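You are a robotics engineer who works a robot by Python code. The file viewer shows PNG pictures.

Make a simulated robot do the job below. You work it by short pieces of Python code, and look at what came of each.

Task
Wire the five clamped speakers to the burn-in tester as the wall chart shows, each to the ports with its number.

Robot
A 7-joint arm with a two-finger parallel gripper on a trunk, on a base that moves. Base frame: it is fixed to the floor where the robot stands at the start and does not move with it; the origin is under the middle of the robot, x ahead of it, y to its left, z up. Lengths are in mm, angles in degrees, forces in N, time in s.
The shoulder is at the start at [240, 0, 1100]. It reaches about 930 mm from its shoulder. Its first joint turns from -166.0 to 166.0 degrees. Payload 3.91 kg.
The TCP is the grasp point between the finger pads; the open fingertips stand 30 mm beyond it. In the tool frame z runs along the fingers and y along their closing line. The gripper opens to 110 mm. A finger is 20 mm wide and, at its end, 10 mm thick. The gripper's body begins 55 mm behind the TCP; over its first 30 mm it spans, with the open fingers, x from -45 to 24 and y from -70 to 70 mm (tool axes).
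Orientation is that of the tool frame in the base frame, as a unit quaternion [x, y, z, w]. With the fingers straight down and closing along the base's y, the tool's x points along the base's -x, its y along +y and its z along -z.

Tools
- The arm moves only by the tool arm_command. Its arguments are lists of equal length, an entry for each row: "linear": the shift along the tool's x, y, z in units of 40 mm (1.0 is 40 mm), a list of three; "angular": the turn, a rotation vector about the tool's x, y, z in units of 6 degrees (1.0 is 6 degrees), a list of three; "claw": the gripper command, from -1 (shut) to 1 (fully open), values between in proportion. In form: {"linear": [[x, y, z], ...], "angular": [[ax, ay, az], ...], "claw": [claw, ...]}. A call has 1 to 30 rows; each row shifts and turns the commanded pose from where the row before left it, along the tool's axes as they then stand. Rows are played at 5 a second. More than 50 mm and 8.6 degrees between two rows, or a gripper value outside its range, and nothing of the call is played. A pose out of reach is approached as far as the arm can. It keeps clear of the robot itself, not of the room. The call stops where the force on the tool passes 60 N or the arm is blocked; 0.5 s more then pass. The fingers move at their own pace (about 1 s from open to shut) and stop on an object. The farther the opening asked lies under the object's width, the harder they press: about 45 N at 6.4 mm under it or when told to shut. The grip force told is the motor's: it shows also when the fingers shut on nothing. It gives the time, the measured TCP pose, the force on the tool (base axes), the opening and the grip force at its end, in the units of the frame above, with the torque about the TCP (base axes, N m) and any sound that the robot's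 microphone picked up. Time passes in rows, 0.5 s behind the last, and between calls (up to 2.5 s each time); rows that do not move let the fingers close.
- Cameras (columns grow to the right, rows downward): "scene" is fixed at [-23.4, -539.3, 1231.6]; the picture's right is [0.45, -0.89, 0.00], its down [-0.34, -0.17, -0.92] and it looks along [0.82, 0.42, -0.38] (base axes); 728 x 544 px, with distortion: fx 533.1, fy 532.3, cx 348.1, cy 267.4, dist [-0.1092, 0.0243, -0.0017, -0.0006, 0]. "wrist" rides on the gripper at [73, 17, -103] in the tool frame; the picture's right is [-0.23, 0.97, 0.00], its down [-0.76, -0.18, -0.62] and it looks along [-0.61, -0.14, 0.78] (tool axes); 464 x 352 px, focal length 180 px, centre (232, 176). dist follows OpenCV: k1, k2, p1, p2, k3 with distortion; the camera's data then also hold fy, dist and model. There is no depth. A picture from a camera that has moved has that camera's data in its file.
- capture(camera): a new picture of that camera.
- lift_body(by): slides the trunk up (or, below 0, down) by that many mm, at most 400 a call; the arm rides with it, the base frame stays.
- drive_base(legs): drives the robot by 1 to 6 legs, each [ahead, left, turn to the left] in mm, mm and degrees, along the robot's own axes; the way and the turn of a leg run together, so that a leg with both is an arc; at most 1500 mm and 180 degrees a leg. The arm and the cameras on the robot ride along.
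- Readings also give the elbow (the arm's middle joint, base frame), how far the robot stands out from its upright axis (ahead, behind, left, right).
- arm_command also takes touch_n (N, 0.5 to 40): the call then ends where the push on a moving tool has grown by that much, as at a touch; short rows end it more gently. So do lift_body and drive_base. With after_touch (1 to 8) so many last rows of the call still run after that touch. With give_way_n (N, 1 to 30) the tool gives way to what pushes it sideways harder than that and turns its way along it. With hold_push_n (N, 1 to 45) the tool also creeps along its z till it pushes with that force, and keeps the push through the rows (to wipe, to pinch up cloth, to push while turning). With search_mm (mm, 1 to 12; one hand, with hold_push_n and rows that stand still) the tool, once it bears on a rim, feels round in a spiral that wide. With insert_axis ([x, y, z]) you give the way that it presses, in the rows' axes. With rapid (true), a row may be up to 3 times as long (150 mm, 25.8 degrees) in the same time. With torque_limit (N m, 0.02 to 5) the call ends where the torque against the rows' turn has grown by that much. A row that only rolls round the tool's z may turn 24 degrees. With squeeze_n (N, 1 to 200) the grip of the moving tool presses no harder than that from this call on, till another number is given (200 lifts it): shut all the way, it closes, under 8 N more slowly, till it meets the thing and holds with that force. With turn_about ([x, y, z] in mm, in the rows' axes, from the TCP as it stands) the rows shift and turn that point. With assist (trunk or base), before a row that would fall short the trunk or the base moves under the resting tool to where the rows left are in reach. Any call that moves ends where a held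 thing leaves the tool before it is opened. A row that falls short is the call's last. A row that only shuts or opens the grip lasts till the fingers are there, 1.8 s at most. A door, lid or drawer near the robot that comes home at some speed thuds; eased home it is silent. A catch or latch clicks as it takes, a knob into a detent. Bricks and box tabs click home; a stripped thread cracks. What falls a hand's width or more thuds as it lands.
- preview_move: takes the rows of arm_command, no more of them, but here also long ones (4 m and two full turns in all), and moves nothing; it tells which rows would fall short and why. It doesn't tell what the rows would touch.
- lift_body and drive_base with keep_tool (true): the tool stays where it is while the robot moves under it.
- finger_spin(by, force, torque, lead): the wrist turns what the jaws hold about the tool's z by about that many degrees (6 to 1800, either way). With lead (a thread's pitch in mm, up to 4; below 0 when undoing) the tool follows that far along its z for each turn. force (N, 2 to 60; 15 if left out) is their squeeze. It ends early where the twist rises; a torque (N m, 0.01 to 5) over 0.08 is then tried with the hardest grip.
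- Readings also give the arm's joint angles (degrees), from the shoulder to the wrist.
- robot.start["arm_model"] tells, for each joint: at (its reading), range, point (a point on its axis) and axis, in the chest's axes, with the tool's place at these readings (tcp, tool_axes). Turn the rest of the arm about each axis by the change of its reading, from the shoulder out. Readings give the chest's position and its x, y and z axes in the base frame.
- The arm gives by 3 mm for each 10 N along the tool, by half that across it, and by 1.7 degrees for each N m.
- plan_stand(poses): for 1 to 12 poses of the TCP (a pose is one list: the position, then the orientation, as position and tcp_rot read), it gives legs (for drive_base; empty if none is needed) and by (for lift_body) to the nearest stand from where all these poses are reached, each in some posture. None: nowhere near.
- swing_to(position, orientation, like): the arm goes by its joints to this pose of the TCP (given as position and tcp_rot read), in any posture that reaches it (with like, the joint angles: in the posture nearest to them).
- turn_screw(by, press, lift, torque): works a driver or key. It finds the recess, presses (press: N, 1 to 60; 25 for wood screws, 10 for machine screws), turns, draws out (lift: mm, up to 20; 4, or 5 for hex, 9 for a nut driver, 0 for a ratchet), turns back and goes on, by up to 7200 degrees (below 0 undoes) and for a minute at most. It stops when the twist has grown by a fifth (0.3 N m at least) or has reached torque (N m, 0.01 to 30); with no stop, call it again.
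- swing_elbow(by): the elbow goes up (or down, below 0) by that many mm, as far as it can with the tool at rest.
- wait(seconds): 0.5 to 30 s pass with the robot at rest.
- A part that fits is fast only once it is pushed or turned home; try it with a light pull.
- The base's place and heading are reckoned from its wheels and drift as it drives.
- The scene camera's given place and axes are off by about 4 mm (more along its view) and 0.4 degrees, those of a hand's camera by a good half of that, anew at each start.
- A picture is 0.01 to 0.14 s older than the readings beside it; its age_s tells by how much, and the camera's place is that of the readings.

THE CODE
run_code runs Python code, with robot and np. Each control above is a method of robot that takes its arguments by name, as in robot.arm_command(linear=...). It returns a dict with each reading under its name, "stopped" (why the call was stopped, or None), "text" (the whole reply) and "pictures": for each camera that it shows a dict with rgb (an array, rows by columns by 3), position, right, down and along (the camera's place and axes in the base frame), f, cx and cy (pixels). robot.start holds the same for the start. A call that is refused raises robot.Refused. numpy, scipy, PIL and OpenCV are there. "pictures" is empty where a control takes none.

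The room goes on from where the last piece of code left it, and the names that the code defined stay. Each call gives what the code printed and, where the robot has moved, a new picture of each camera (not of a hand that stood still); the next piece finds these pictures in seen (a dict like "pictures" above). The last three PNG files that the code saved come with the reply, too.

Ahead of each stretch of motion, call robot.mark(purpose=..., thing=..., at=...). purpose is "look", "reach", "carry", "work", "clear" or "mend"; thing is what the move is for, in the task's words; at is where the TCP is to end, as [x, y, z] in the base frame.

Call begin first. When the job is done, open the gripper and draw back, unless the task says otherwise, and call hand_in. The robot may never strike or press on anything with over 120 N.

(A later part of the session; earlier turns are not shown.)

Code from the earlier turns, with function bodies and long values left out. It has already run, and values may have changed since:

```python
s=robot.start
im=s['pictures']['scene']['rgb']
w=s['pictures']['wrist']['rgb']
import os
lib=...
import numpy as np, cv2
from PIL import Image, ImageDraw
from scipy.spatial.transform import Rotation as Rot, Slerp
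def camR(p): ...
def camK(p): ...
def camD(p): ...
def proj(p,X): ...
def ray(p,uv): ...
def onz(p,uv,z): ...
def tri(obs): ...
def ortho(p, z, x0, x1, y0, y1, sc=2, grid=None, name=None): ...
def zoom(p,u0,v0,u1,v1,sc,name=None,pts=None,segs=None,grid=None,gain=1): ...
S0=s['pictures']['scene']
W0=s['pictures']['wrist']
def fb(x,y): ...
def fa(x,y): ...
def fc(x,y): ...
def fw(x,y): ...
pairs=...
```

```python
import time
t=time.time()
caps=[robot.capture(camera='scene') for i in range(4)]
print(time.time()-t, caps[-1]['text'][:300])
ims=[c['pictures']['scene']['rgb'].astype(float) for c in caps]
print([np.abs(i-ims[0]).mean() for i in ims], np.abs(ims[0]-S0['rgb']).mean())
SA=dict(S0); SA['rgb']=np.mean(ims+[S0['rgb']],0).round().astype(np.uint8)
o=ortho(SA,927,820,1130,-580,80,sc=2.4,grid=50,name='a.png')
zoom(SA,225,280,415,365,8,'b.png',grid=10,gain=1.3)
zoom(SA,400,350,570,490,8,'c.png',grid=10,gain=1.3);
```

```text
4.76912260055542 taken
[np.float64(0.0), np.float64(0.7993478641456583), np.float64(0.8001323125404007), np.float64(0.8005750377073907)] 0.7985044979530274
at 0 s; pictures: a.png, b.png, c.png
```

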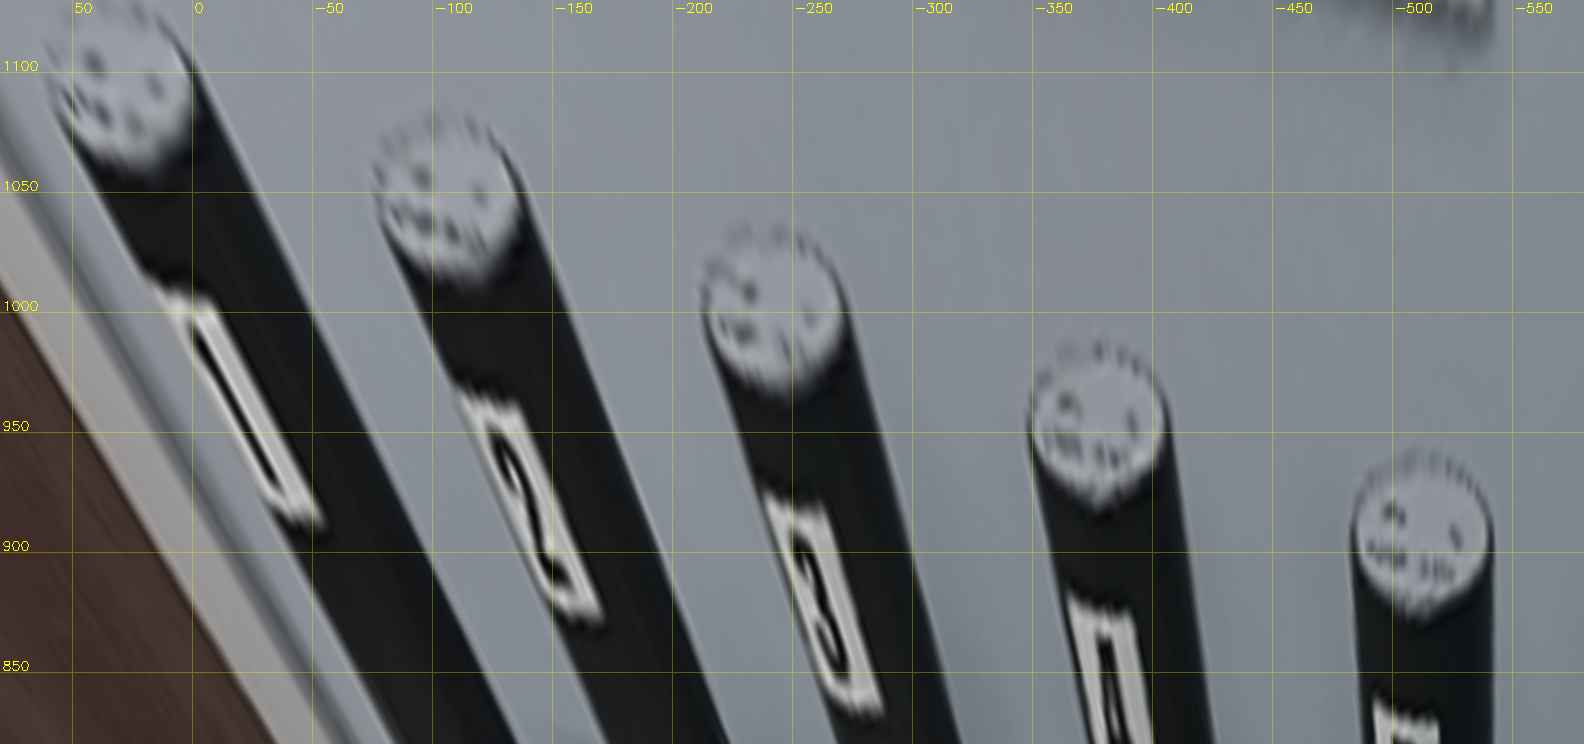

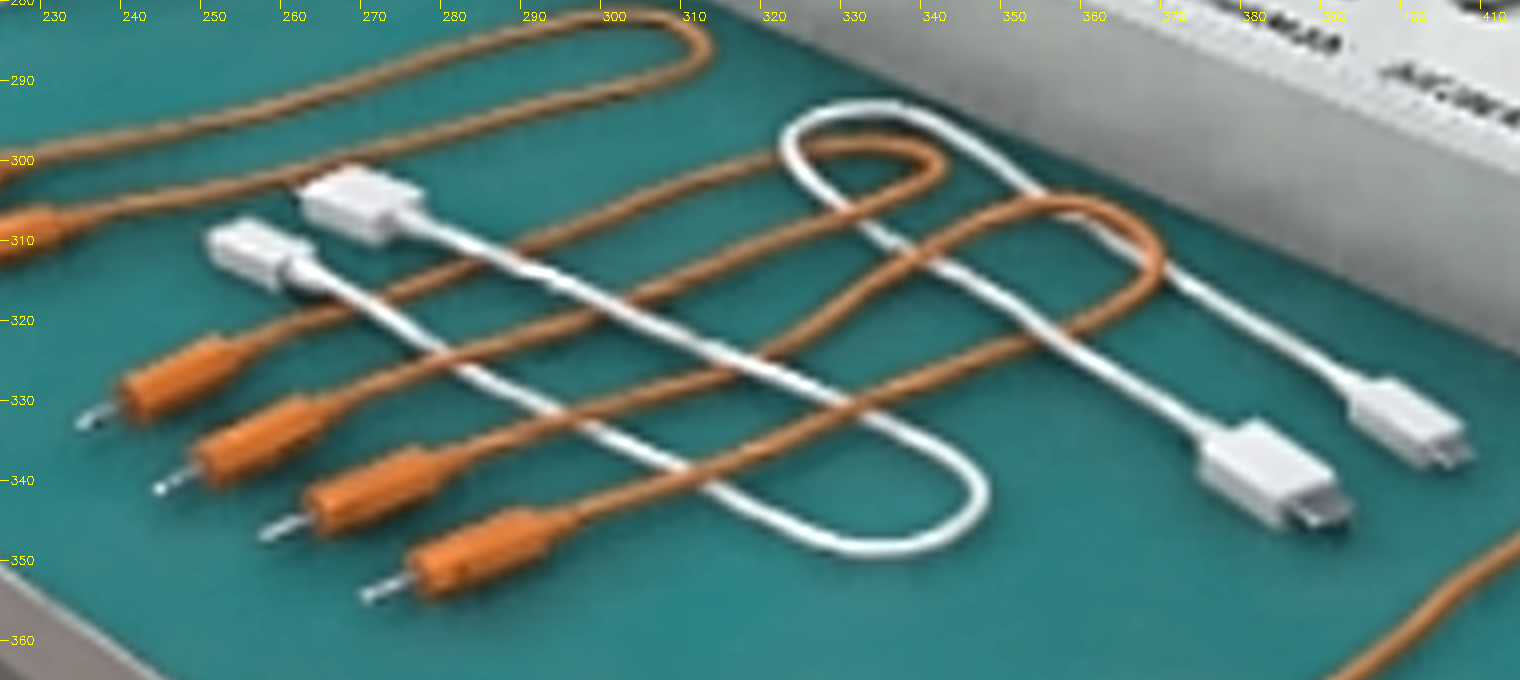

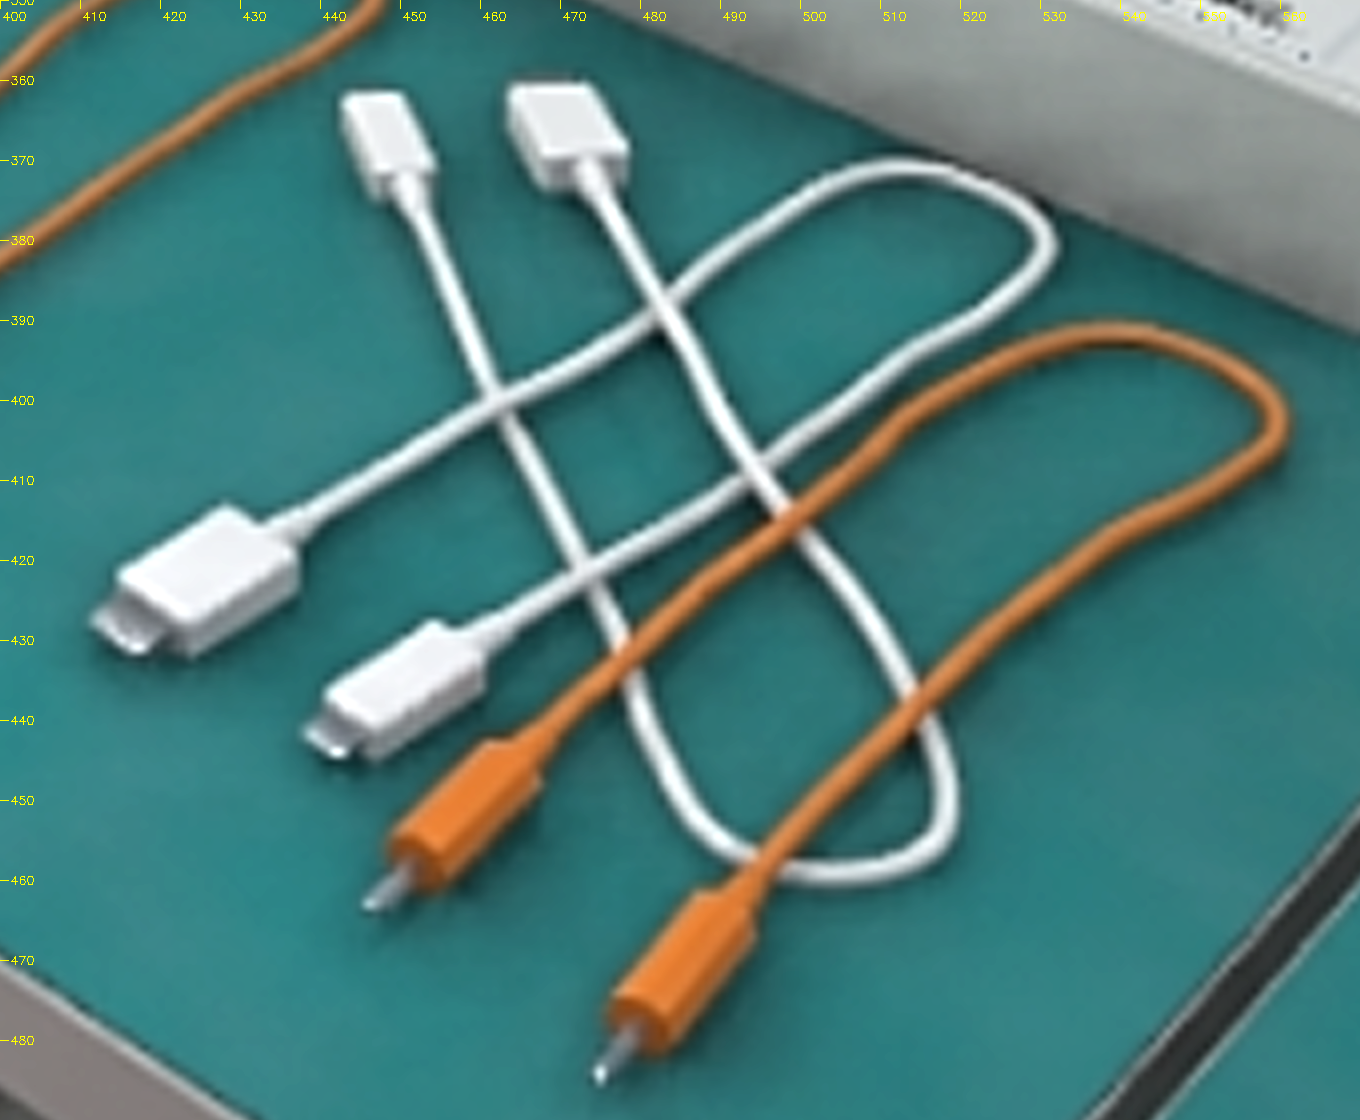

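```python
lib2 = r'''
Z=np.array([0,0,1.])
def unit(v): v=np.asarray(v,float); return v/np.linalg.norm(v)
def hd(deg): return np.array([np.cos(np.radians(deg)),np.sin(np.radians(deg)),0])
def toolR(a,n,th=45):
    a=unit(a); n=unit(n-a*np.dot(a,n)); s_,c_=np.sin(np.radians(th)),np.cos(np.radians(th))
    z=s_*a-c_*n; x=c_*a+s_*n
    return np.array([x,np.cross(z,x),z]).T
def RP(yaw,pitch):
    # yaw: heading of the hand (camera behind it); pitch>0: fingers lean ahead, <0: lean back
    return toolR(-hd(yaw),Z,-pitch)
def pose(r): return np.array(r['position'],float),Rot.from_quat(r['tcp_rot']).as_matrix()
def claw(w): return float(np.clip(w/55.-1,-1,1))
def rows_from(poses):
    L=[];A=[]
    for (p0,R0),(p1,R1) in zip(poses[:-1],poses[1:]):
        L.append((R0.T@(p1-p0)/40).tolist()); A.append((np.degrees(Rot.from_matrix(R0.T@R1).as_rotvec())/6).tolist())
    return L,A
def fk(q,chest=(140.6,0.4,1100.7)):
    m=robot.start['arm_model']; T=np.eye(4); pts=[]
    for i in range(7):
        pt=np.array(m['point'][i]); ax=unit(m['axis'][i]); pts.append(T[:3,:3]@pt+T[:3,3]+chest)
        R=Rot.from_rotvec(ax*np.radians(q[i]-m['at'][i])).as_matrix(); M=np.eye(4); M[:3,:3]=R; M[:3,3]=pt-R@pt; T=T@M
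    return T[:3,:3]@np.array(m['tcp'])+T[:3,3]+chest, T[:3,:3]@np.array(m['tool_axes']).T, np.array(pts)
def prev(poses):
    L,A=rows_from(poses); return robot.preview_move(linear=L,angular=A,claw=[0]*len(L))['text']
'''
open('lib2.py','w').write(lib2); exec(lib2)
BY=-18.7; U=hd(BY); V=hd(BY+90)
p0,R0=pose(s)
print(RP(0,0)); print(RP(BY,45))
g=(np.array([705,115,787.]),RP(-25,-45))
ins=(np.array([959,28,803+35.])-U*24,RP(BY,45))
sp=(np.array([1075,10,927+35.])-U*24,RP(BY,45))
print(prev([(p0,R0),(g[0]+Z*80,g[1]),g,(g[0]+Z*80,g[1]),(ins[0]+Z*50,ins[1]),ins]))
print(prev([(p0,R0),(sp[0]+Z*50,sp[1]),sp]))
g5=(np.array([520,-430,787.]),RP(-15,-45))
print(prev([(p0,R0),(g5[0]+Z*80,g5[1]),g5]))
gw=(np.array([860,160,787.]),RP(180-22,-45))
print(prev([(p0,R0),(gw[0]+Z*80,RP(80,-20)),(gw[0]+Z*80,gw[1]),gw]))
print(prev([(p0,R0),(gw[0]+Z*80,RP(-100,-20)),(gw[0]+Z*80,gw[1]),gw]))
```

```text
[[-1.  0. -0.]
 [ 0.  1. -0.]
 [ 0. -0. -1.]]
[[-0.67  0.32  0.67]
 [ 0.23  0.95 -0.23]
 [-0.71  0.   -0.71]]
every row is in reach
would fall short: row 1, 2 (row 1: joint 7 at its end (1 is at the shoulder); short by 29.0 mm and 3.0 degrees; another posture of the arm reaches the last pose; with assist the robot looks for a place from which the rows are in reach)
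every row is in reach
every row is in reach
would fall short: row 1, 2, 3 (row 1: joint 7 at its end (1 is at the shoulder); short by 255.0 mm and 78.0 degrees; another posture of the arm reaches the last pose; with assist the robot looks for a place from which the rows are in reach)
at 0 s; pictures: scene, wrist
```

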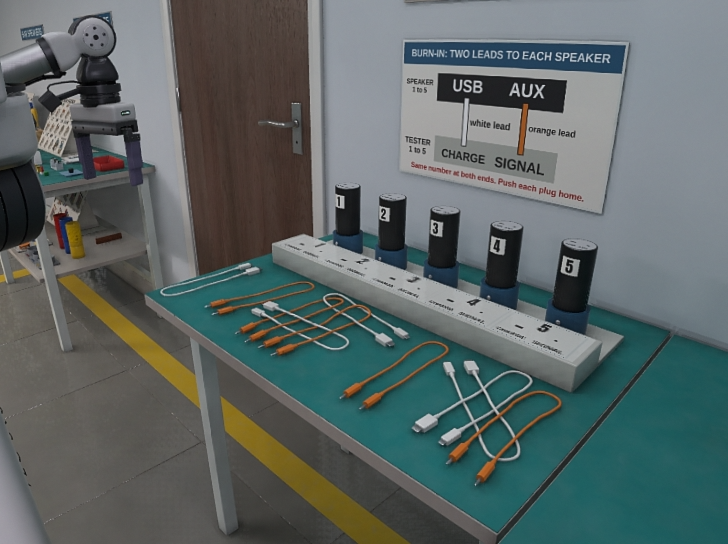

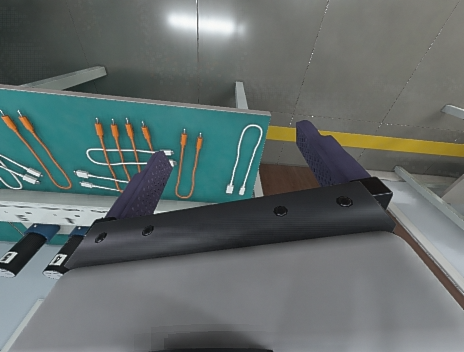

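```python
lib3 = r'''
from scipy.optimize import least_squares
AM=robot.start['arm_model']; QL=np.array(AM['range']); CH=np.array([140.6,0.4,1100.7])
_pt=np.array(AM['point']); _ax=np.array([unit(a) for a in AM['axis']]); _at=np.array(AM['at'])
def fkj(q,chest=CH):
    Rr=np.eye(3); t=np.zeros(3); P=[];Ax=[]
    for i in range(7):
        P.append(Rr@_pt[i]+t+chest); Ax.append(Rr@_ax[i])
        R=Rot.from_rotvec(_ax[i]*np.radians(q[i]-_at[i])).as_matrix(); t=t+Rr@(_pt[i]-R@_pt[i]); Rr=Rr@R
    p=Rr@np.array(AM['tcp'])+t+chest; R=Rr@np.array(AM['tool_axes']).T; P=np.array(P);Ax=np.array(Ax)
    J=np.vstack([np.cross(Ax,p-P).T,Ax.T*200])
    return p,R,P,J
def ik(p,R,q0,chest=CH,fix=None,n=60):
    q=np.array(q0,float)
    for it in range(n):
        pc,Rc,P,J=fkj(q,chest); e=np.r_[p-pc,200*Rot.from_matrix(R@Rc.T).as_rotvec()]
        if np.linalg.norm(e)<.2: return q,P
        if fix is not None: J=J.copy(); J[:,fix]=0
        dq=np.degrees(J.T@np.linalg.solve(J@J.T+100*np.eye(6),e)); m=np.abs(dq).max()
        q=q+dq*min(1,20/m)
    return None,None
def wrap(q): return (np.array(q)+180)%360-180
def family(p,R,chest=CH,q1s=range(-100,101,10),seed=None):
    out=[]
    for q1 in q1s:
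        for s3 in (-60,60):
            q0=[q1,70,s3,80,s3,60,170]
            q,P=ik(p,R,q0,chest,fix=0)
            if q is None: continue
            q=wrap(q)
            if q[5]<0: q=wrap(q+np.array([0,0,0,0,180,-2*q[5],180]))
            if q[3]<0 or any(np.abs(wrap(q-o[0])).max()<2 for o in out): continue
            out.append((q,P[3]))
    return out
'''
open('lib3.py','w').write(lib3); exec(lib3)
def show(name,p,R,chest=CH):
    print(name)
    for q,e in family(p,R,chest):
        if e[2]<950: continue
        ok=np.all((q>QL[:,0])&(q<QL[:,1])); qf=wrap(q+np.array([0,0,0,0,180,-2*q[5],180])); okf=np.all((qf>QL[:,0])&(qf<QL[:,1]))
        print('  ',np.round(q).astype(int),np.round(e).astype(int),'OK' if ok else '', 'flipOK' if okf else '')
show('g1',*g); show('ins1',*ins); show('sp1',*sp); show('g5',*g5)
show('ins5',np.array([777,-505,838.])-U*24,RP(BY,45)); show('sp5',np.array([900,-525,962.])-U*24,RP(BY,45))
```

```text
g1
ins1
sp1
   [-30  81  71  52 109  55 179] [ 567  150 1058]  flipOK
   [ -20   69   35   52  138   68 -171] [572 100 996] OK flipOK
   [ -10   65   10   52  155   73 -162] [577  53 978] OK flipOK
   [   0   65  -12   52  171   76 -153] [581   8 979]  flipOK
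   [  10   69  -37   52 -170   76 -142] [585 -39 999]  flipOK
   [  20   84  -76   52 -138   68 -126] [ 590  -90 1071] OK flipOK
g5
   [-100  -80   77   63  -93  119  180] [ 336 -342 1032]  
   [-100  -65  103   63 -123  134  174] [ 331 -317  953]  
   [  80   65  -77   63 -123  134  174] [ 332 -317  954]  
ins5
   [-100 -105   50   79  -79   11 -162] [ 328 -343 1173]  
   [ -90  -84   80   79 -105   35 -164] [ 275 -357 1056]  
   [ -90  -67  100   79 -119   50 -174] [ 275 -333  965]  
   [ 10  69  82  79 155  77 108] [567 -93 975] OK flipOK
   [  90   67  -80   79 -119   50 -174] [ 275 -333  965]  flipOK
sp5
   [ 20  85  77  48 138  67 126] [ 566 -155 1076] OK flipOK
   [ 30  70  35  48 172  74 143] [ 533 -191 1008]  flipOK
   [  40   67    8   48 -168   74  154] [ 501 -225  991]  flipOK
   [  50   67  -17   48 -150   71  163] [ 470 -258  994] OK flipOK
   [  60   73  -45   48 -129   63  172] [ 438 -292 1020] OK flipOK
at 0 s; pictures: none, as the robot has not moved
```

```python
lib3b = r'''
def norm_q(q):
    q=wrap(q)
    if q[1]<0: q=wrap(q+np.array([180,-2*q[1],180,0,0,0,0]))
    if q[5]<0: q=wrap(q+np.array([0,0,0,0,180,-2*q[5],180]))
    return q
def flipq(q): return wrap(q+np.array([0,0,0,0,180,-2*q[5],180]))
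def circle(p,R,chest=CH,step=15):
    rng=np.random.default_rng(0)
    for t in range(40):
        q,P=ik(p,R,[rng.uniform(-60,60),rng.uniform(60,120),rng.uniform(-170,170),80,rng.uniform(-170,170),60,rng.uniform(-170,170)],chest,n=80)
        if q is not None and wrap(q)[3]>15: break
    else: return []
    sh=P[1]; wr=P[5]; ax=unit(wr-sh); up=unit(Z-ax*ax[2]); lf=np.cross(up,ax)
    ang=lambda e:np.degrees(np.arctan2((e-sh)@lf,(e-sh)@up))
    out={}; pn=None
    for it in range(400):
        _,_,P,J=fkj(q,chest); nv=np.linalg.svd(J)[2][-1]
        if pn is not None and nv@pn<0: nv=-nv
        pn=nv; q2,P=ik(p,R,q+nv*5,chest)
        if q2 is None: break
        q=q2; a=ang(P[3]); k=int(round(a/step))*step
        if k not in out or abs(a-k)<out[k][2]: out[k]=(norm_q(q),P[3],abs(a-k))
    return [(k,)+out[k][:2] for k in sorted(out)]
def okq(q): return bool(np.all((q>QL[:,0])&(q<QL[:,1])))
def show(name,p,R,chest=CH,lim=120):
    print(name)
    for k,q,e in circle(p,R,chest):
        if abs(k)<=lim: print('  ',k,np.round(q).astype(int),np.round(e).astype(int),'OK' if okq(q) else '--','flipOK' if okq(flipq(q)) else '')
'''
open('lib3.py','a').write(lib3b); exec(lib3b)
t=time.time()
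show('g1',*g); show('ins1',*ins); show('sp1',*sp); show('g5',*g5)
show('ins5',np.array([777,-505,838.])-U*24,RP(BY,45)); show('sp5',np.array([900,-525,962.])-U*24,RP(BY,45))
print(time.time()-t)
```

```text
g1
   -120 [  31   60  -75   73  -81  113 -109] [ 528 -135  928] OK flipOK
   -105 [  33   68  -88   73  -70  104 -111] [ 541 -152  970] OK flipOK
   -90 [  32   77  -99   73  -59   97 -115] [ 554 -157 1014] OK flipOK
   -75 [  30   85 -110   73  -48   90 -120] [ 566 -151 1059] OK flipOK
   -60 [  26   94 -124   73  -33   83 -127] [ 578 -129 1107] OK flipOK
   -45 [  20  100 -136   73  -21   79 -135] [ 585 -102 1141] OK flipOK
   -30 [  13  106 -150   73   -7   77 -144] [ 590  -61 1171] -- 
   -15 [   4  110 -165   73    8   77 -153] [ 591  -14 1189] -- 
   0 [  -6  111  179   73   22   80 -162] [ 588   35 1194] -- 
   15 [ -14  110  166   73   33   83 -169] [ 583   75 1189] -- 
   30 [ -23  106  150   73   47   89 -176] [ 574  123 1171] -- 
   45 [-31 100 135  73  60  97 178] [ 561  164 1139] -- flipOK
   60 [-36  94 123  73  71 105 174] [ 549  190 1104] -- flipOK
   75 [-40  86 111  73  82 113 172] [ 535  206 1062] -- flipOK
   90 [-43  78 100  73  93 122 172] [ 522  211 1018] -- 
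   105 [-43  68  86  73 108 132 174] [509 203 966] -- 
   120 [-42  60  76  73 121 138 178] [500 186 930] -- 
ins1
   -120 [  34   61  -76   86 -160   80 -116] [ 525 -150  936] OK flipOK
   -105 [  36   71  -87   86 -152   76 -107] [ 539 -169  986] OK flipOK
   -90 [  35   81  -98   86 -143   70  -98] [ 551 -175 1041] OK flipOK
   -75 [  33   91 -109   86 -136   64  -90] [ 562 -166 1097] OK flipOK
   -60 [  29  100 -120   86 -129   56  -82] [ 569 -143 1148] OK flipOK
   -45 [  22  109 -133   86 -122   47  -74] [ 573 -106 1194] OK flipOK
   -30 [  14  115 -146   86 -117   39  -67] [ 574  -64 1225] OK flipOK
   -15 [   3  120 -163   86 -111   29  -59] [ 571   -8 1249] -- 
   0 [  -8  121 -179   86 -108   20  -52] [ 564   46 1256] -- 
   15 [ -20  120  163   86 -109   10  -39] [ 554  103 1249] -- 
   30 [-30 115 147  86 176   2  48] [ 542  155 1227] -- 
   45 [-39 108 133  86 108  11 127] [ 528  200 1192] OK flipOK
   60 [-45 101 121  86 108  20 138] [ 515  231 1150] OK flipOK
   75 [-49  92 109  86 111  29 146] [ 501  251 1099] OK flipOK
   90 [-52  82  98  86 116  39 154] [ 488  258 1043] OK flipOK
   105 [-52  71  87  86 122  48 161] [478 248 986] OK flipOK
   120 [-51  61  76  86 129  56 168] [470 226 935] OK flipOK
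sp1
   -120 [  18   78  -63   52 -150   72 -131] [ 589  -78 1041] OK flipOK
   -105 [  20   84  -76   52 -139   68 -126] [ 590  -90 1071] OK flipOK
   -90 [  21   90  -90   52 -127   64 -121] [ 590  -94 1104] OK flipOK
   -75 [  20   97 -103   52 -116   58 -117] [ 589  -90 1137] OK flipOK
   -60 [  18  103 -117   52 -104   52 -114] [ 588  -77 1168] OK flipOK
   -45 [  14  108 -131   52  -92   46 -113] [ 586  -59 1192] OK flipOK
   -30 [   8  113 -147   52  -77   39 -114] [ 583  -31 1214] -- 
   -15 [   2  116 -163   52  -60   32 -118] [ 580   -1 1226] -- 
   0 [  -5  117  180   52  -39   27 -127] [ 577   32 1231] -- 
   15 [ -13  116  163   52  -13   24 -140] [ 574   65 1227] -- 
   30 [ -19  113  148   52   14   25 -156] [ 571   95 1214] -- 
   45 [ -25  109  132   52   40   28 -170] [ 568  122 1194] OK flipOK
   60 [ -29  103  116   52   62   33 -178] [ 567  143 1165] -- flipOK
   75 [-31  97 104  52  77  39 178] [ 566  154 1138] -- flipOK
   90 [-32  90  89  52  93  46 177] [ 566  159 1102] -- flipOK
   105 [-31  84  76  52 105  52 178] [ 567  154 1070] -- flipOK
   120 [ -28   78   62   52  116   58 -179] [ 568  142 1040] -- flipOK
g5
   -120 [  79   62  -72   63 -129  136  171] [ 335 -310  940] -- 
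   -105 [  81   69  -85   63 -113  130  176] [ 329 -327  976] -- 
   -90 [ 81  77 -98  63 -99 122 179] [ 332 -339 1015] -- 
   -75 [  79   85 -110   63  -86  115  180] [ 343 -343 1055] -- flipOK
   -60 [  75   92 -123   63  -73  107  178] [ 362 -340 1093] -- flipOK
   -45 [  70   98 -137   63  -61   99  175] [ 387 -330 1125] -- flipOK
   -30 [  64  102 -150   63  -49   93  170] [ 415 -313 1148] -- 
   -15 [  56  105 -165   63  -36   88  165] [ 446 -291 1164] -- 
   0 [ 48 106 180  63 -23  84 158] [ 478 -264 1169] -- 
   15 [ 40 105 165  63  -9  82 150] [ 507 -236 1164] -- 
   30 [ 33 102 150  63   5  81 142] [ 533 -207 1148] -- 
   45 [ 26  98 136  63  19  83 135] [ 553 -180 1124] OK flipOK
   60 [ 21  92 124  63  32  86 128] [ 566 -158 1094] OK flipOK
   75 [ 18  85 111  63  45  91 121] [ 571 -140 1057] OK flipOK
   90 [ 16  77  97  63  58  98 116] [ 568 -128 1014] OK flipOK
   105 [ 15  69  85  63  70 105 113] [ 557 -124  976] OK flipOK
   120 [ 17  62  72  63  82 112 111] [ 538 -127  940] OK flipOK
ins5
   -120 [  89   63  -74   79 -123   54 -177] [ 281 -323  945] -- flipOK
   -105 [  91   72  -86   79 -115   46 -171] [ 272 -343  992] OK flipOK
   -90 [  90   82  -98   79 -107   37 -165] [ 273 -355 1044] OK flipOK
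   -75 [  88   91 -109   79  -99   27 -161] [ 286 -358 1096] OK flipOK
   -60 [  84  100 -121   79  -89   18 -159] [ 307 -353 1142] OK flipOK
   -45 [  78  107 -134   79  -71    9 -166] [ 337 -338 1183] OK flipOK
   -30 [  71  113 -148   79   28    4  105] [ 373 -317 1214] -- 
   -15 [  61  117 -164   79   81   12   64] [ 414 -287 1234] -- 
   0 [  50  118 -180   79   94   22   63] [ 454 -256 1241] -- 
   15 [ 39 117 163  79 103  32  66] [ 495 -219 1233] -- 
   30 [ 30 113 148  79 110  40  70] [ 528 -188 1214] -- 
   45 [ 21 106 132  79 119  50  76] [ 559 -153 1179] OK flipOK
   60 [ 16  99 120  79 126  58  82] [ 577 -127 1139] OK flipOK
   75 [ 12  90 108  79 134  65  89] [ 586 -107 1091] OK flipOK
   90 [ 10  81  97  79 143  71  97] [ 584  -95 1039] OK flipOK
   105 [ 10  71  85  79 152  76 106] [572 -92 988] OK flipOK
   120 [ 12  62  73  79 161  80 114] [551 -98 942] OK flipOK
sp5
   -120 [  64   78  -61   48 -116   58  176] [ 424 -306 1045] -- flipOK
   -105 [  67   85  -77   48 -102   51  178] [ 415 -316 1076] -- flipOK
   -90 [ 67  91 -90  48 -89  45 179] [ 412 -318 1104] -- flipOK
   -75 [  67   97 -104   48  -74   39  178] [ 415 -315 1133] -- flipOK
   -60 [  64  102 -118   48  -57   34  174] [ 422 -307 1161] -- flipOK
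   -45 [  61  107 -131   48  -38   30  166] [ 434 -294 1183] OK flipOK
   -30 [  56  111 -148   48  -13   27  154] [ 451 -276 1203] -- 
   -15 [  50  114 -164   48   14   27  140] [ 470 -255 1214] -- 
   0 [  43  114 -180   48   37   29  129] [ 489 -235 1218] -- 
   15 [ 37 114 163  48  58  34 121] [ 510 -212 1214] -- 
   30 [ 31 111 147  48  75  40 117] [ 529 -193 1202] -- 
   45 [ 26 107 133  48  88  45 116] [ 544 -177 1186] OK flipOK
   60 [ 22 102 117  48 103  52 116] [ 558 -163 1159] OK flipOK
   75 [ 20  96 103  48 115  57 119] [ 566 -155 1133] OK flipOK
   90 [ 19  90  90  48 127  63 122] [ 568 -152 1104] OK flipOK
   105 [ 20  84  76  48 138  67 127] [ 566 -155 1074] OK flipOK
   120 [ 22  79  62  48 150  71 132] [ 558 -164 1047] OK flipOK
6.610268831253052
at 0 s; pictures: none, as the robot has not moved
```

```python
def gp(c,adeg): # plug centre xy, heading of its tip
    a=hd(adeg); return np.array([c[0],c[1],787.])-a*14, toolR(a,Z)
keys={'O1':gp((680,90),155),'O3':gp((615,-92),160),'O5':gp((487,-467),170),'W1A':gp((865,152),-22),'W2A':gp((742,25),80),'W3A':gp((720,-228),-115),'W4A':gp((703,-383),30),'W5A':gp((542,-370),160),
'CH1':(np.array([975,93,838.])-U*24,RP(BY,45)),'USB1':(np.array([1090,35,962.])-U*24,RP(BY,45)),'USB2':(np.array([1045,-97,962.])-U*24,RP(BY,45)),'SG5':(np.array([772,-505,838.])-U*24,RP(BY,45)),'AUX5':(np.array([895,-526,962.])-U*24,RP(BY,45))}
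for sh in ([0,0,0],[60,120,0]):
  print('shift',sh)
  for k,(p,R) in keys.items():
    cs=circle(p,R,CH+np.array(sh))
    print(k,' | '.join('%d:%s%s %d %d %d'%(a,'N' if okq(q) else '-','F' if okq(flipq(q)) else '-',q[4],q[5],q[6]) for a,q,e in cs if a in(45,60,75,90,105)))
```

```text
shift [0, 0, 0]
O1 45:-F 56 94 174 | 60:NF 67 103 169 | 75:NF 78 111 166 | 90:-- 89 120 165 | 105:-- 102 130 167
O3 45:NF 41 85 153 | 60:NF 52 93 146 | 75:NF 62 101 141 | 90:NF 72 112 136 | 105:-- 82 122 134
O5 45:N- 14 80 129 | 60:NF 28 83 123 | 75:NF 42 88 116 | 90:NF 55 93 112 | 105:NF 67 100 108
W1A 45:NF 59 0 11 | 60:NF 93 11 -13 | 75:NF 99 22 -8 | 90:N- 105 32 -3 | 105:N- 111 43 2
W2A 45:NF 97 84 -157 | 60:NF 107 95 -154 | 75:NF 117 105 -150 | 90:-- 130 115 -143 | 105:-- 144 123 -134
W3A 45:N- 3 46 111 | 60:NF 23 48 97 | 75:NF 41 54 86 | 90:NF 56 62 78 | 105:NF 69 70 74
W4A 45:NF 102 80 -140 | 60:NF 112 89 -137 | 75:NF 123 97 -132 | 90:NF 137 105 -125 | 105:NF 150 110 -118
W5A 45:NF 23 86 140 | 60:NF 36 90 133 | 75:NF 48 95 127 | 90:NF 61 102 122 | 105:NF 72 109 119
CH1 45:-F 60 9 178 | 60:NF 83 17 166 | 75:NF 96 28 166 | 90:NF 105 37 169 | 105:-F 113 46 174
USB1 45:NF 32 31 -160 | 60:NF 52 35 -167 | 75:-F 70 40 -172 | 90:-F 85 45 -173 | 105:-F 98 50 -173
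USB2 45:NF 64 24 159 | 60:NF 81 31 154 | 75:NF 95 40 153 | 90:NF 106 47 156 | 105:NF 116 55 159
SG5 45:NF 118 49 74 | 60:NF 125 57 80 | 75:NF 133 64 87 | 90:NF 142 71 95 | 105:NF 151 76 103
AUX5 45:NF 90 45 114 | 60:NF 102 51 115 | 75:NF 115 58 117 | 90:NF 127 63 121 | 105:NF 139 67 126
shift [60, 120, 0]
O1 45:NF 48 87 159 | 60:NF 59 96 152 | 75:NF 68 105 148 | 90:-- 77 115 144 | 105:-- 88 126 143
O3 45:NF 33 79 143 | 60:NF 45 86 135 | 75:NF 55 94 128 | 90:NF 65 103 123 | 105:NF 74 113 119
O5 
W1A 45:-F 174 19 -110 | 60:NF 152 23 -78 | 75:NF 139 30 -54 | 90:NF 135 38 -39 | 105:NF 134 48 -25
W2A 45:NF 87 87 -168 | 60:NF 97 99 -168 | 75:NF 106 110 -165 | 90:-- 118 120 -161 | 105:-- 132 130 -152
W3A 45:N- -1 33 105 | 60:NF 24 35 86 | 75:NF 45 41 72 | 90:NF 61 50 64 | 105:NF 75 60 59
W4A 45:NF 92 84 -133 | 60:NF 106 91 -132 | 75:NF 119 98 -129 | 90:NF 133 104 -125 | 105:NF 147 108 -119
W5A 45:NF 17 91 136 | 60:NF 31 94 130 | 75:NF 44 97 126 | 90:NF 58 102 122 | 105:NF 70 107 120
CH1 45:NF 139 17 91 | 60:NF 129 25 112 | 75:NF 126 34 127 | 90:NF 128 43 138 | 105:NF 131 52 147
USB1 45:NF 69 23 155 | 60:NF 85 31 151 | 75:NF 97 40 151 | 90:NF 108 48 154 | 105:NF 117 56 158
USB2 45:NF 92 28 123 | 60:NF 102 38 125 | 75:NF 111 46 129 | 90:NF 119 55 135 | 105:NF 128 63 141
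SG5 45:NF 107 53 82 | 60:NF 118 60 85 | 75:NF 129 66 90 | 90:NF 140 71 95 | 105:NF 151 75 102
AUX5
at 0 s; pictures: none, as the robot has not moved
```

```python
def box_segs(c,R,h):
    P=np.array([[sx,sy,sz] for sx in(-1,1) for sy in(-1,1) for sz in(-1,1)])*h@R.T+c
    return [(P[i],P[j]) for i in range(8) for j in range(i+1,8) if bin(i^j).count('1')==1]
def finger_segs(p,R,w):
    sg=[]
    for sgn in(-1,1): sg+=box_segs(p+R@np.array([0,sgn*(w/2+5),15]),R,np.array([10,5,15]))
    return sg
def psegs(cam,sg): return [(proj(cam,a),proj(cam,b)) for a,b in sg]
sg=finger_segs(p0,R0,110)
a=zoom(W0,130,140,190,200,12,segs=psegs(W0,sg),grid=10,gain=2); b=zoom(W0,285,110,345,170,12,segs=psegs(W0,sg),grid=10,gain=2)
a2=zoom(W0,130,140,190,200,12,grid=10,gain=2); b2=zoom(W0,285,110,345,170,12,grid=10,gain=2)
Image.fromarray(np.vstack([np.hstack([a,b]),np.hstack([a2,b2])])).save('a.png')
zoom(SA,65,120,155,195,14,'b.png',segs=psegs(SA,sg),grid=10,gain=1.6)
print(R0.T@(W0['position']-p0), R0.T@camR(W0))
```

```text
[  72.77   17.25 -101.3 ] [[-0.23 -0.76 -0.61]
 [ 0.97 -0.18 -0.14]
 [ 0.   -0.62  0.78]]
at 0 s; pictures: a.png, b.png
```

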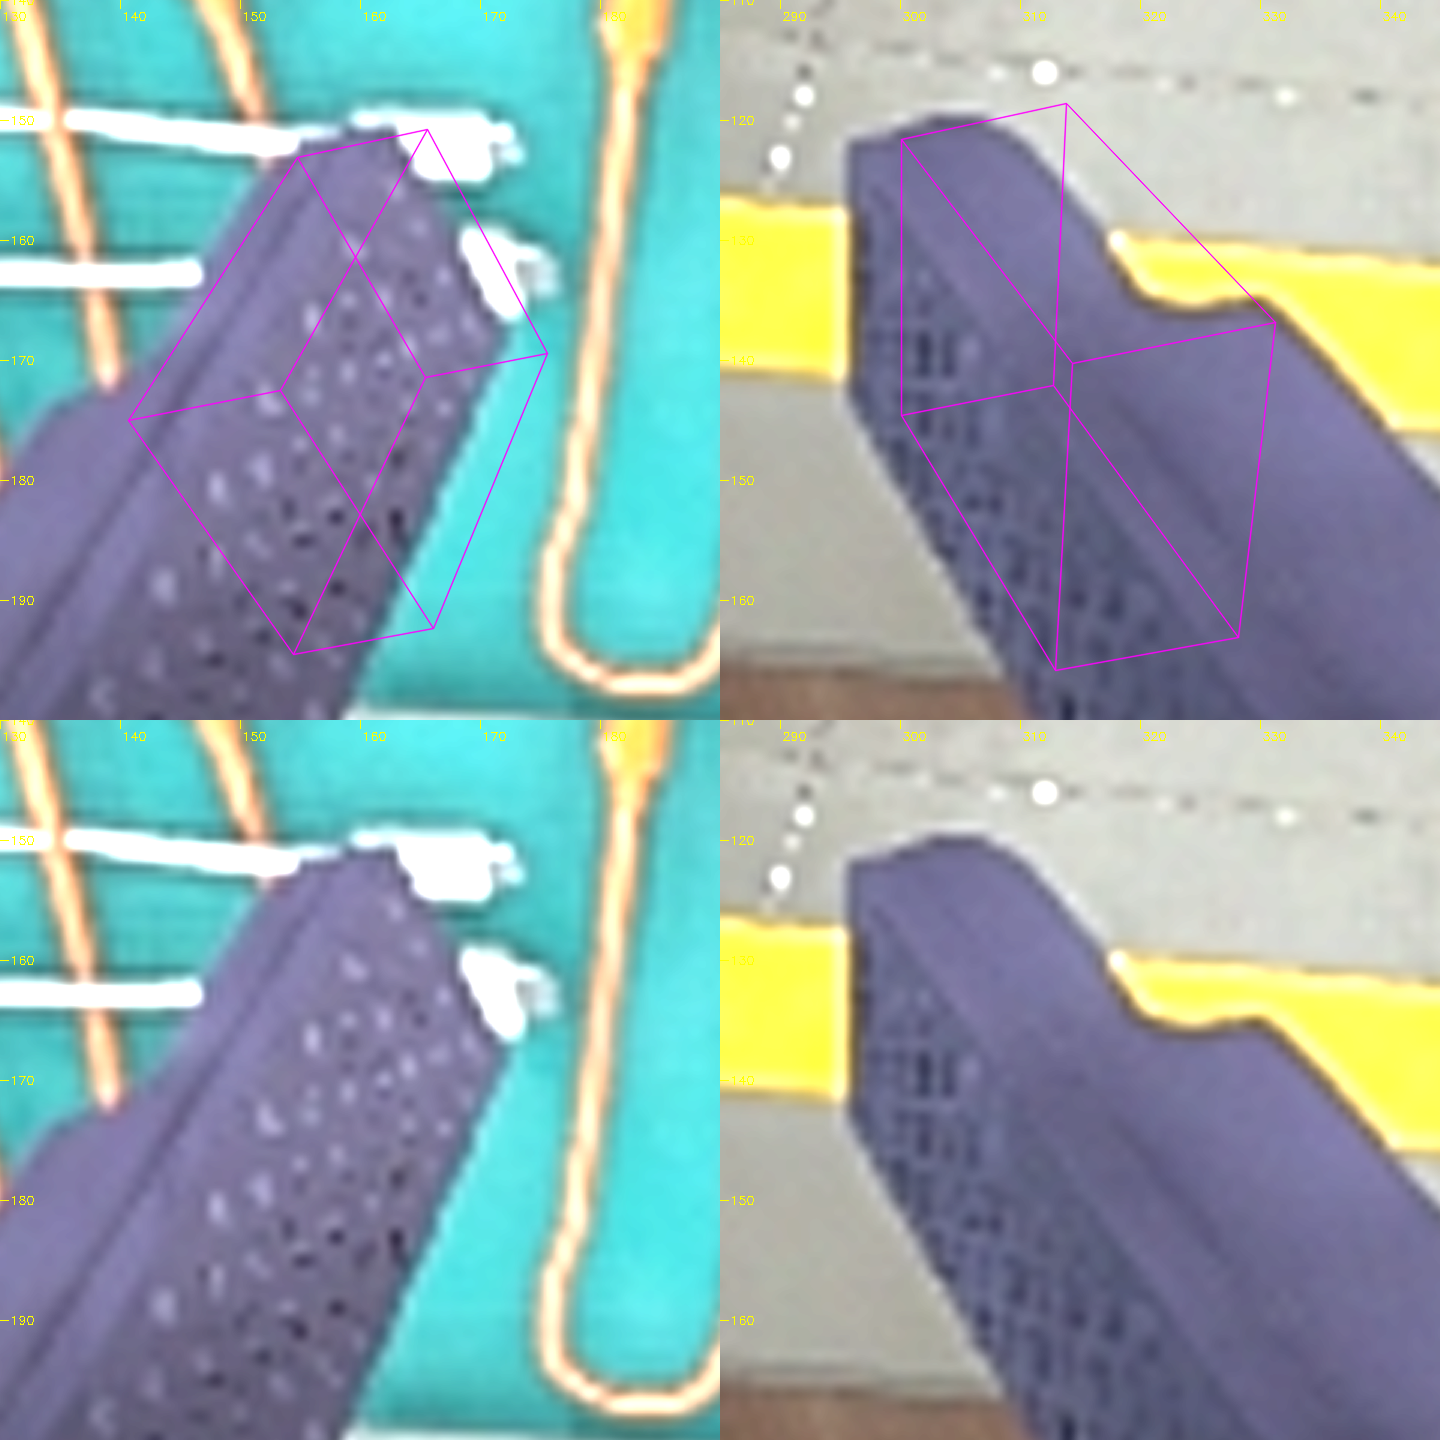

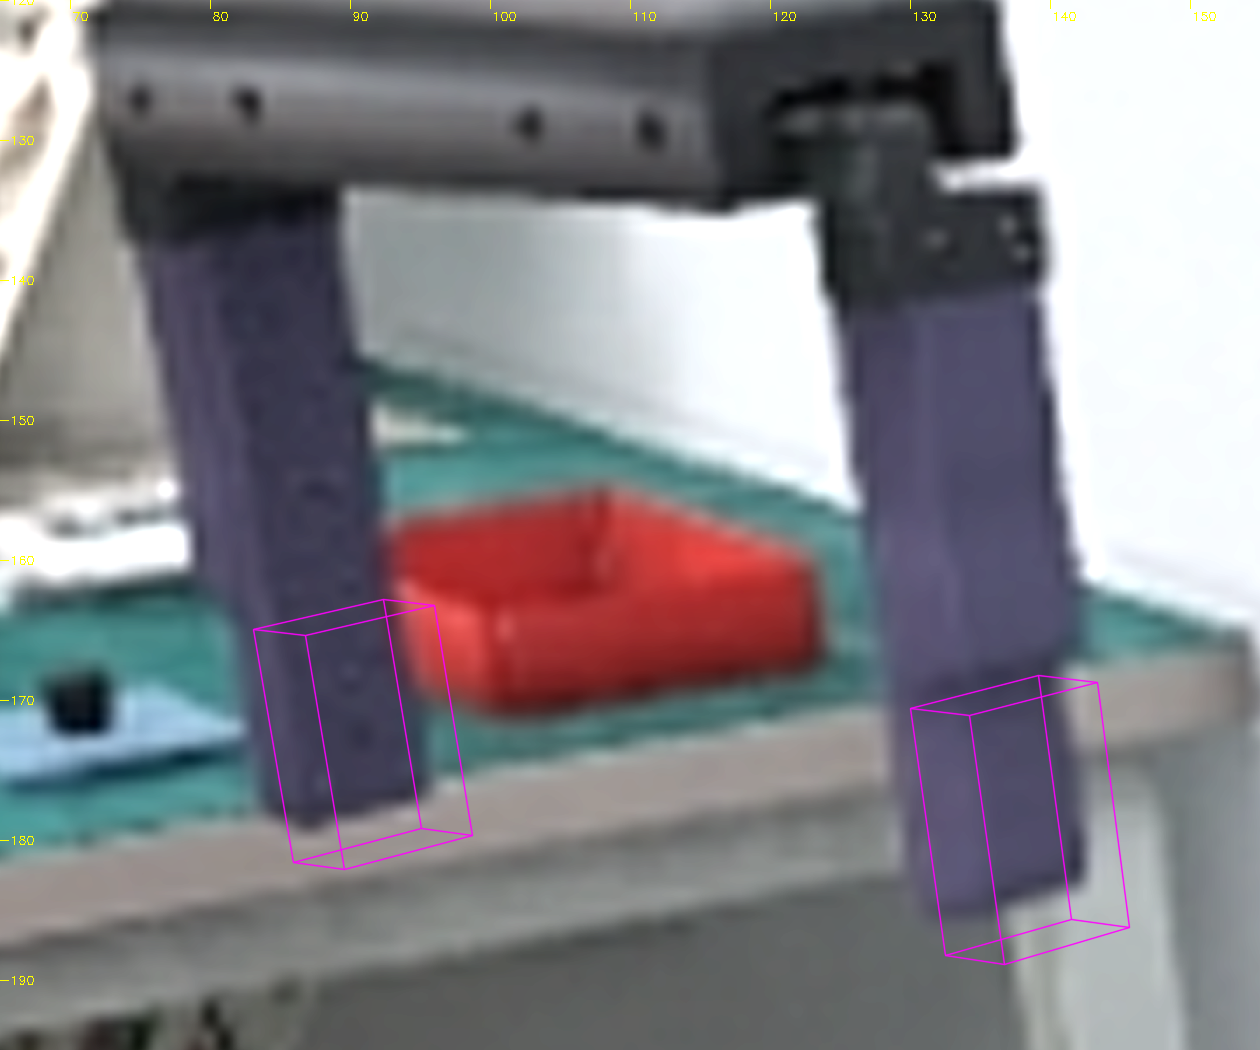

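```python
a=hd(155); Rg=toolR(a,Z); pg=np.array([688,85.5,787.])-a*14
ppre=pg+Z*120
q0=np.array(s['joint angles'])
for k,q,e in circle(ppre,Rg):
    if 40<k<100: print(k,np.round(flipq(q)),e)
    if k==60: qt=flipq(q)
for t in np.linspace(0,1,11):
    p,R,P,_=fkj(q0+(qt-q0)*t); print(round(t,1),p,R[:,2],'wrist',P[5],'u',round((p+R[:,2]*30)@U))
```

```text
45 [ -32.  113.  129.   81. -128. -104.   -5.] [ 543.71  157.07 1220.67]
60 [ -37.  105.  117.   81. -119. -111.  -10.] [ 539.55  187.37 1181.26]
75 [ -41.   96.  104.   81. -109. -121.  -15.] [ 534.47  209.51 1127.73]
90 [ -42.   86.   93.   81.  -99. -130.  -18.] [ 529.98  215.92 1075.59]
0.0 [ 590.24  226.82 1049.66] [-0. -0. -1.] wrist [ 590.54  226.98 1254.66] u 486
0.1 [ 642.09  116.44 1051.61] [ 0.06 -0.46 -0.88] wrist [ 629.03  211.51 1232.76] u 577
0.2 [ 693.32   28.47 1090.93] [ 0.14 -0.8  -0.58] wrist [ 664.23  193.06 1209.63] u 659
0.3 [ 761.46  -15.76 1137.83] [ 0.32 -0.92 -0.23] wrist [ 695.87  172.44 1185.83] u 744
0.4 [ 844.43  -15.28 1156.15] [ 0.59 -0.81 -0.03] wrist [ 723.91  150.45 1161.99] u 829
0.5 [ 919.59   15.74 1124.71] [ 0.83 -0.55 -0.07] wrist [ 748.48  127.76 1138.72] u 895
0.6 [ 957.5    57.28 1049.24] [ 0.92 -0.23 -0.33] wrist [ 769.86  104.97 1116.66] u 917
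0.7 [940.29  91.34 958.94] [ 0.74  0.04 -0.67] wrist [ 788.46   82.47 1096.4 ] u 882
0.8 [872.98 106.65 890.8 ] [ 0.33  0.23 -0.92] wrist [ 804.72   60.51 1078.52] u 800
0.9 [781.64 100.71 871.63] [-0.18  0.3  -0.94] wrist [ 819.12   39.17 1063.55] u 700
1.0 [700.69  79.58 907.  ] [-0.64  0.3  -0.71] wrist [ 832.06   18.32 1051.96] u 617
at 0 s; pictures: none, as the robot has not moved
```

```python
ppre=pg+Z*100
LOG=[]   # (name, reading, wrist pic, scene pic)
def keep(name,r):
    pics=r.get('pictures') or {}
    if 'wrist' not in pics:
        pics=dict(pics); pics['wrist']=robot.capture(camera='wrist')['pictures']['wrist']
    if 'scene' not in pics:
        pics['scene']=robot.capture(camera='scene')['pictures']['scene']
    LOG.append(dict(name=name,r={k:v for k,v in r.items() if k!='pictures'},w=pics['wrist'],s=pics['scene'])); return LOG[-1]
LOG.append(dict(name='start',r={k:v for k,v in s.items() if k!='pictures'},w=W0,s=SA))
robot.mark(purpose='reach',thing='orange lead for speaker 1, first plug',at=pg.round(1).tolist())
r=robot.swing_to(position=ppre.tolist(),orientation=Rot.from_matrix(Rg).as_quat().tolist(),like=[-34,109,124,80,-124,-104,-7])
print(r['text'])
e=keep('preO1b',r)
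p,R=pose(r); print(p-ppre, np.degrees(Rot.from_matrix(Rg.T@R).as_rotvec())); print(R.T@(e['w']['position']-p), R.T@camR(e['w']))
zoom(e['w'],0,0,464,260,3,'a.png',grid=20);
```

```text
t: 5.2
position: [700.1, 79.9, 887.0]
tcp_rot: [0.198, 0.903, 0.082, -0.372]
contact_force: [-0.2, 0.3, 0.0]
ft_torque: [0.0, -0.02, -0.01]
gripper_width: 110.3
gripper_force: 0.0
joint angles: [-33.9, 108.1, 124.9, 80.1, -123.3, -105.7, -7.8]
elbow: [547.3, 171.5, 1191.9]
trunk travel left (down, up): [-615.0, 67.0]
robot x, y, heading: [-0.4, -1.6, 0.1]
stands out: [895.0, 340.0, 340.0, 340.0]
chest position: [140.6, 0.3, 1100.3]
chest axes: [[1.0, 0.0, 0.0], [0.0, 1.0, 0.0001], [0.0, -0.0001, 1.0]]
[-0.59  0.32  0.  ] [ 0.14 -0.21 -0.21]
[  70.35   17.93 -103.74] [[-0.23 -0.76 -0.6 ]
 [ 0.97 -0.18 -0.14]
 [-0.   -0.62  0.78]]
at 5 s; pictures: scene, wrist, a.png
```

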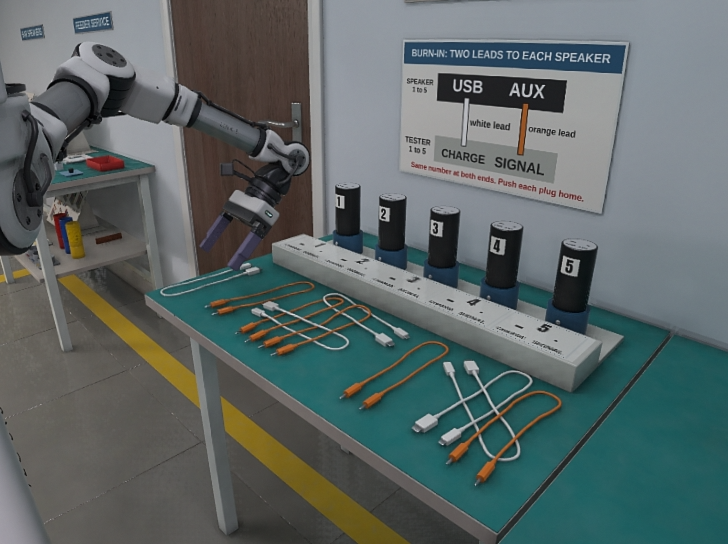

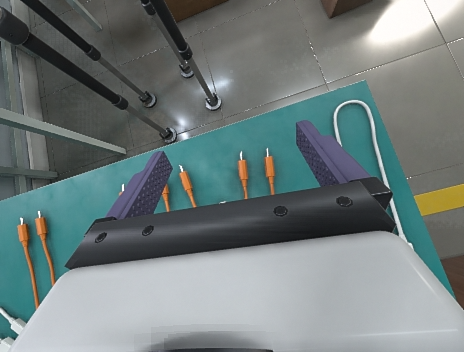

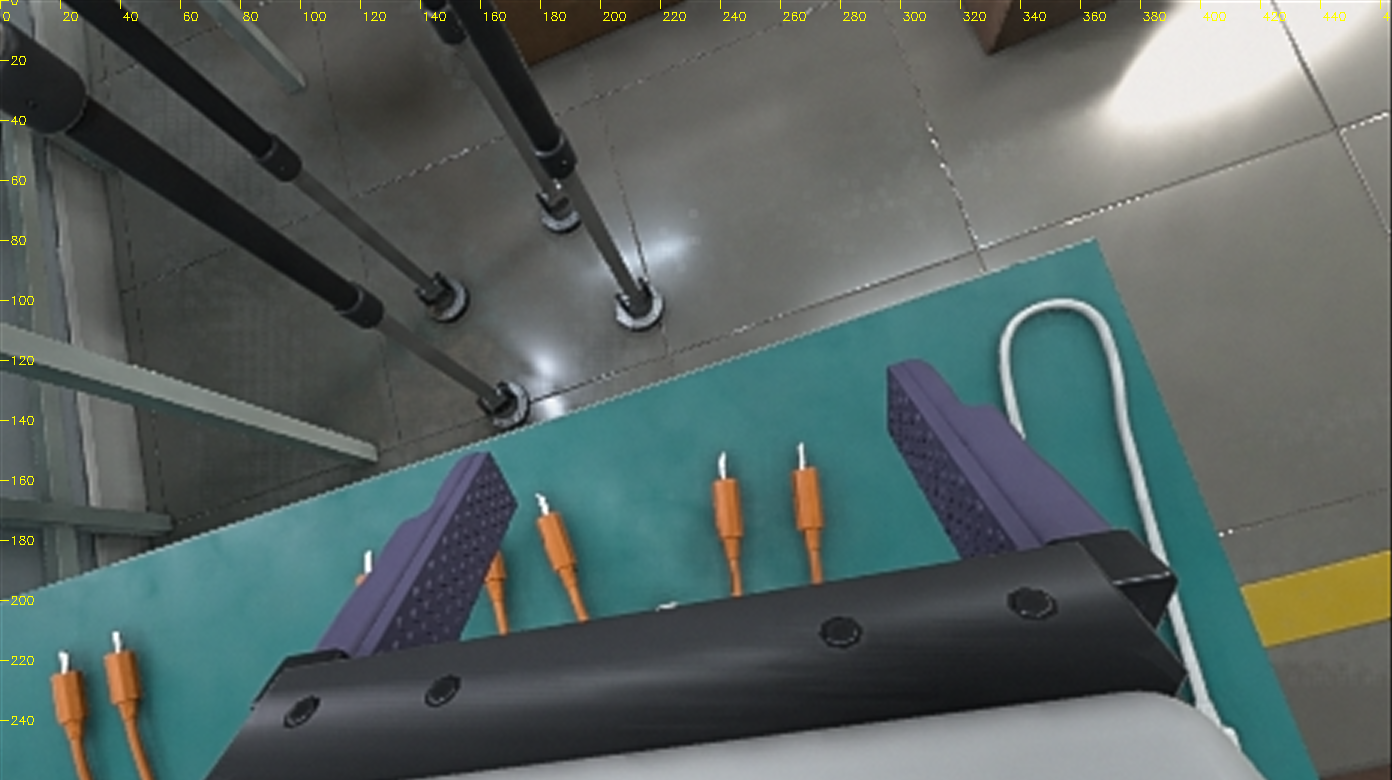

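```python
Rm0=Rot.from_matrix([pose(e_['r'])[1].T@camR(e_['w']) for e_ in LOG]).mean().as_matrix(); tm0=np.array([73,17,-103.])
print(Rm0)
FC=[((10,-55.1,30),(162.3,150.6)),((-10,-55.1,30),(172.6,168.2)),((10,55.1,30),(295.5,121.7)),((-10,55.1,30),(295.5,143))]
def mount_cam(x):
    Rm=Rm0@Rot.from_rotvec(np.radians(x[3:6])).as_matrix()
    return dict(position=tm0+x[:3],right=Rm[:,0],down=Rm[:,1],along=Rm[:,2],f=179.8,cx=231.5,cy=175.5)
def res(x):
    c=mount_cam(x); return np.r_[np.concatenate([(proj(c,P)-uv)/.5 for P,uv in FC]),x[:3]/2,x[3:]/.2]
o=least_squares(res,np.zeros(6)); print(o.x,o.fun[:8]*.5); MX=o.x
def wcam(e,x=None):
    c=mount_cam(MX if x is None else x); p,R=pose(e['r'])
    return dict(position=p+R@c['position'],right=R@c['right'],down=R@c['down'],along=R@c['along'],f=c['f'],cx=c['cx'],cy=c['cy'],rgb=e['w']['rgb'])
c=wcam(e)
ortho(c,764,630,750,50,160,sc=9,grid=10,name='a.png')
c0=wcam(LOG[0])
for k,uv0,uv1 in [('o1a',fw(1002,316),(266.5,147.8)),('o1b',fw(922,297),(240.6,151)),('o2a',fw(713,258),(179.6,164.6)),('o3b/a',fw(562,246),(122.3,183.5)),('o4a',fw(92,203),(38.5,210.5)),('corner',fw(1355,230),(365,79.5))]:
    print(k,*tri([(c0,uv0),(c,uv1)]))
zoom(c,225,135,285,205,14,'b.png',grid=5);
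```

```text
[[-0.23 -0.76 -0.61]
 [ 0.97 -0.18 -0.14]
 [-0.   -0.62  0.78]]
[-0.23  2.61 -0.04 -0.03  0.09  0.06] [ 0.21 -0.48  0.    0.39 -0.21 -0.65  0.15  0.81]
o1a [680.92 132.32 759.05] [array([-0.3, -0.1]), array([0.5, 0. ])]
o1b [663.12 100.06 760.46] [array([-0.2, -0.1]), array([ 0.3, -0. ])]
o2a [624.85  14.21 758.39] [array([-0.4,  0. ]), array([ 0.6, -0.1])]
o3b/a [603.43 -58.62 766.92] [array([-6.7,  2.1]), array([10.1, -3.4])]
o4a [ 541.42 -235.86  757.41] [array([-0.3,  0.1]), array([ 0.4, -0.2])]
corner [681.09 298.86 748.81] [array([-0.5, -0.5]), array([ 1.4, -0.1])]
at 5 s; pictures: a.png, b.png
```

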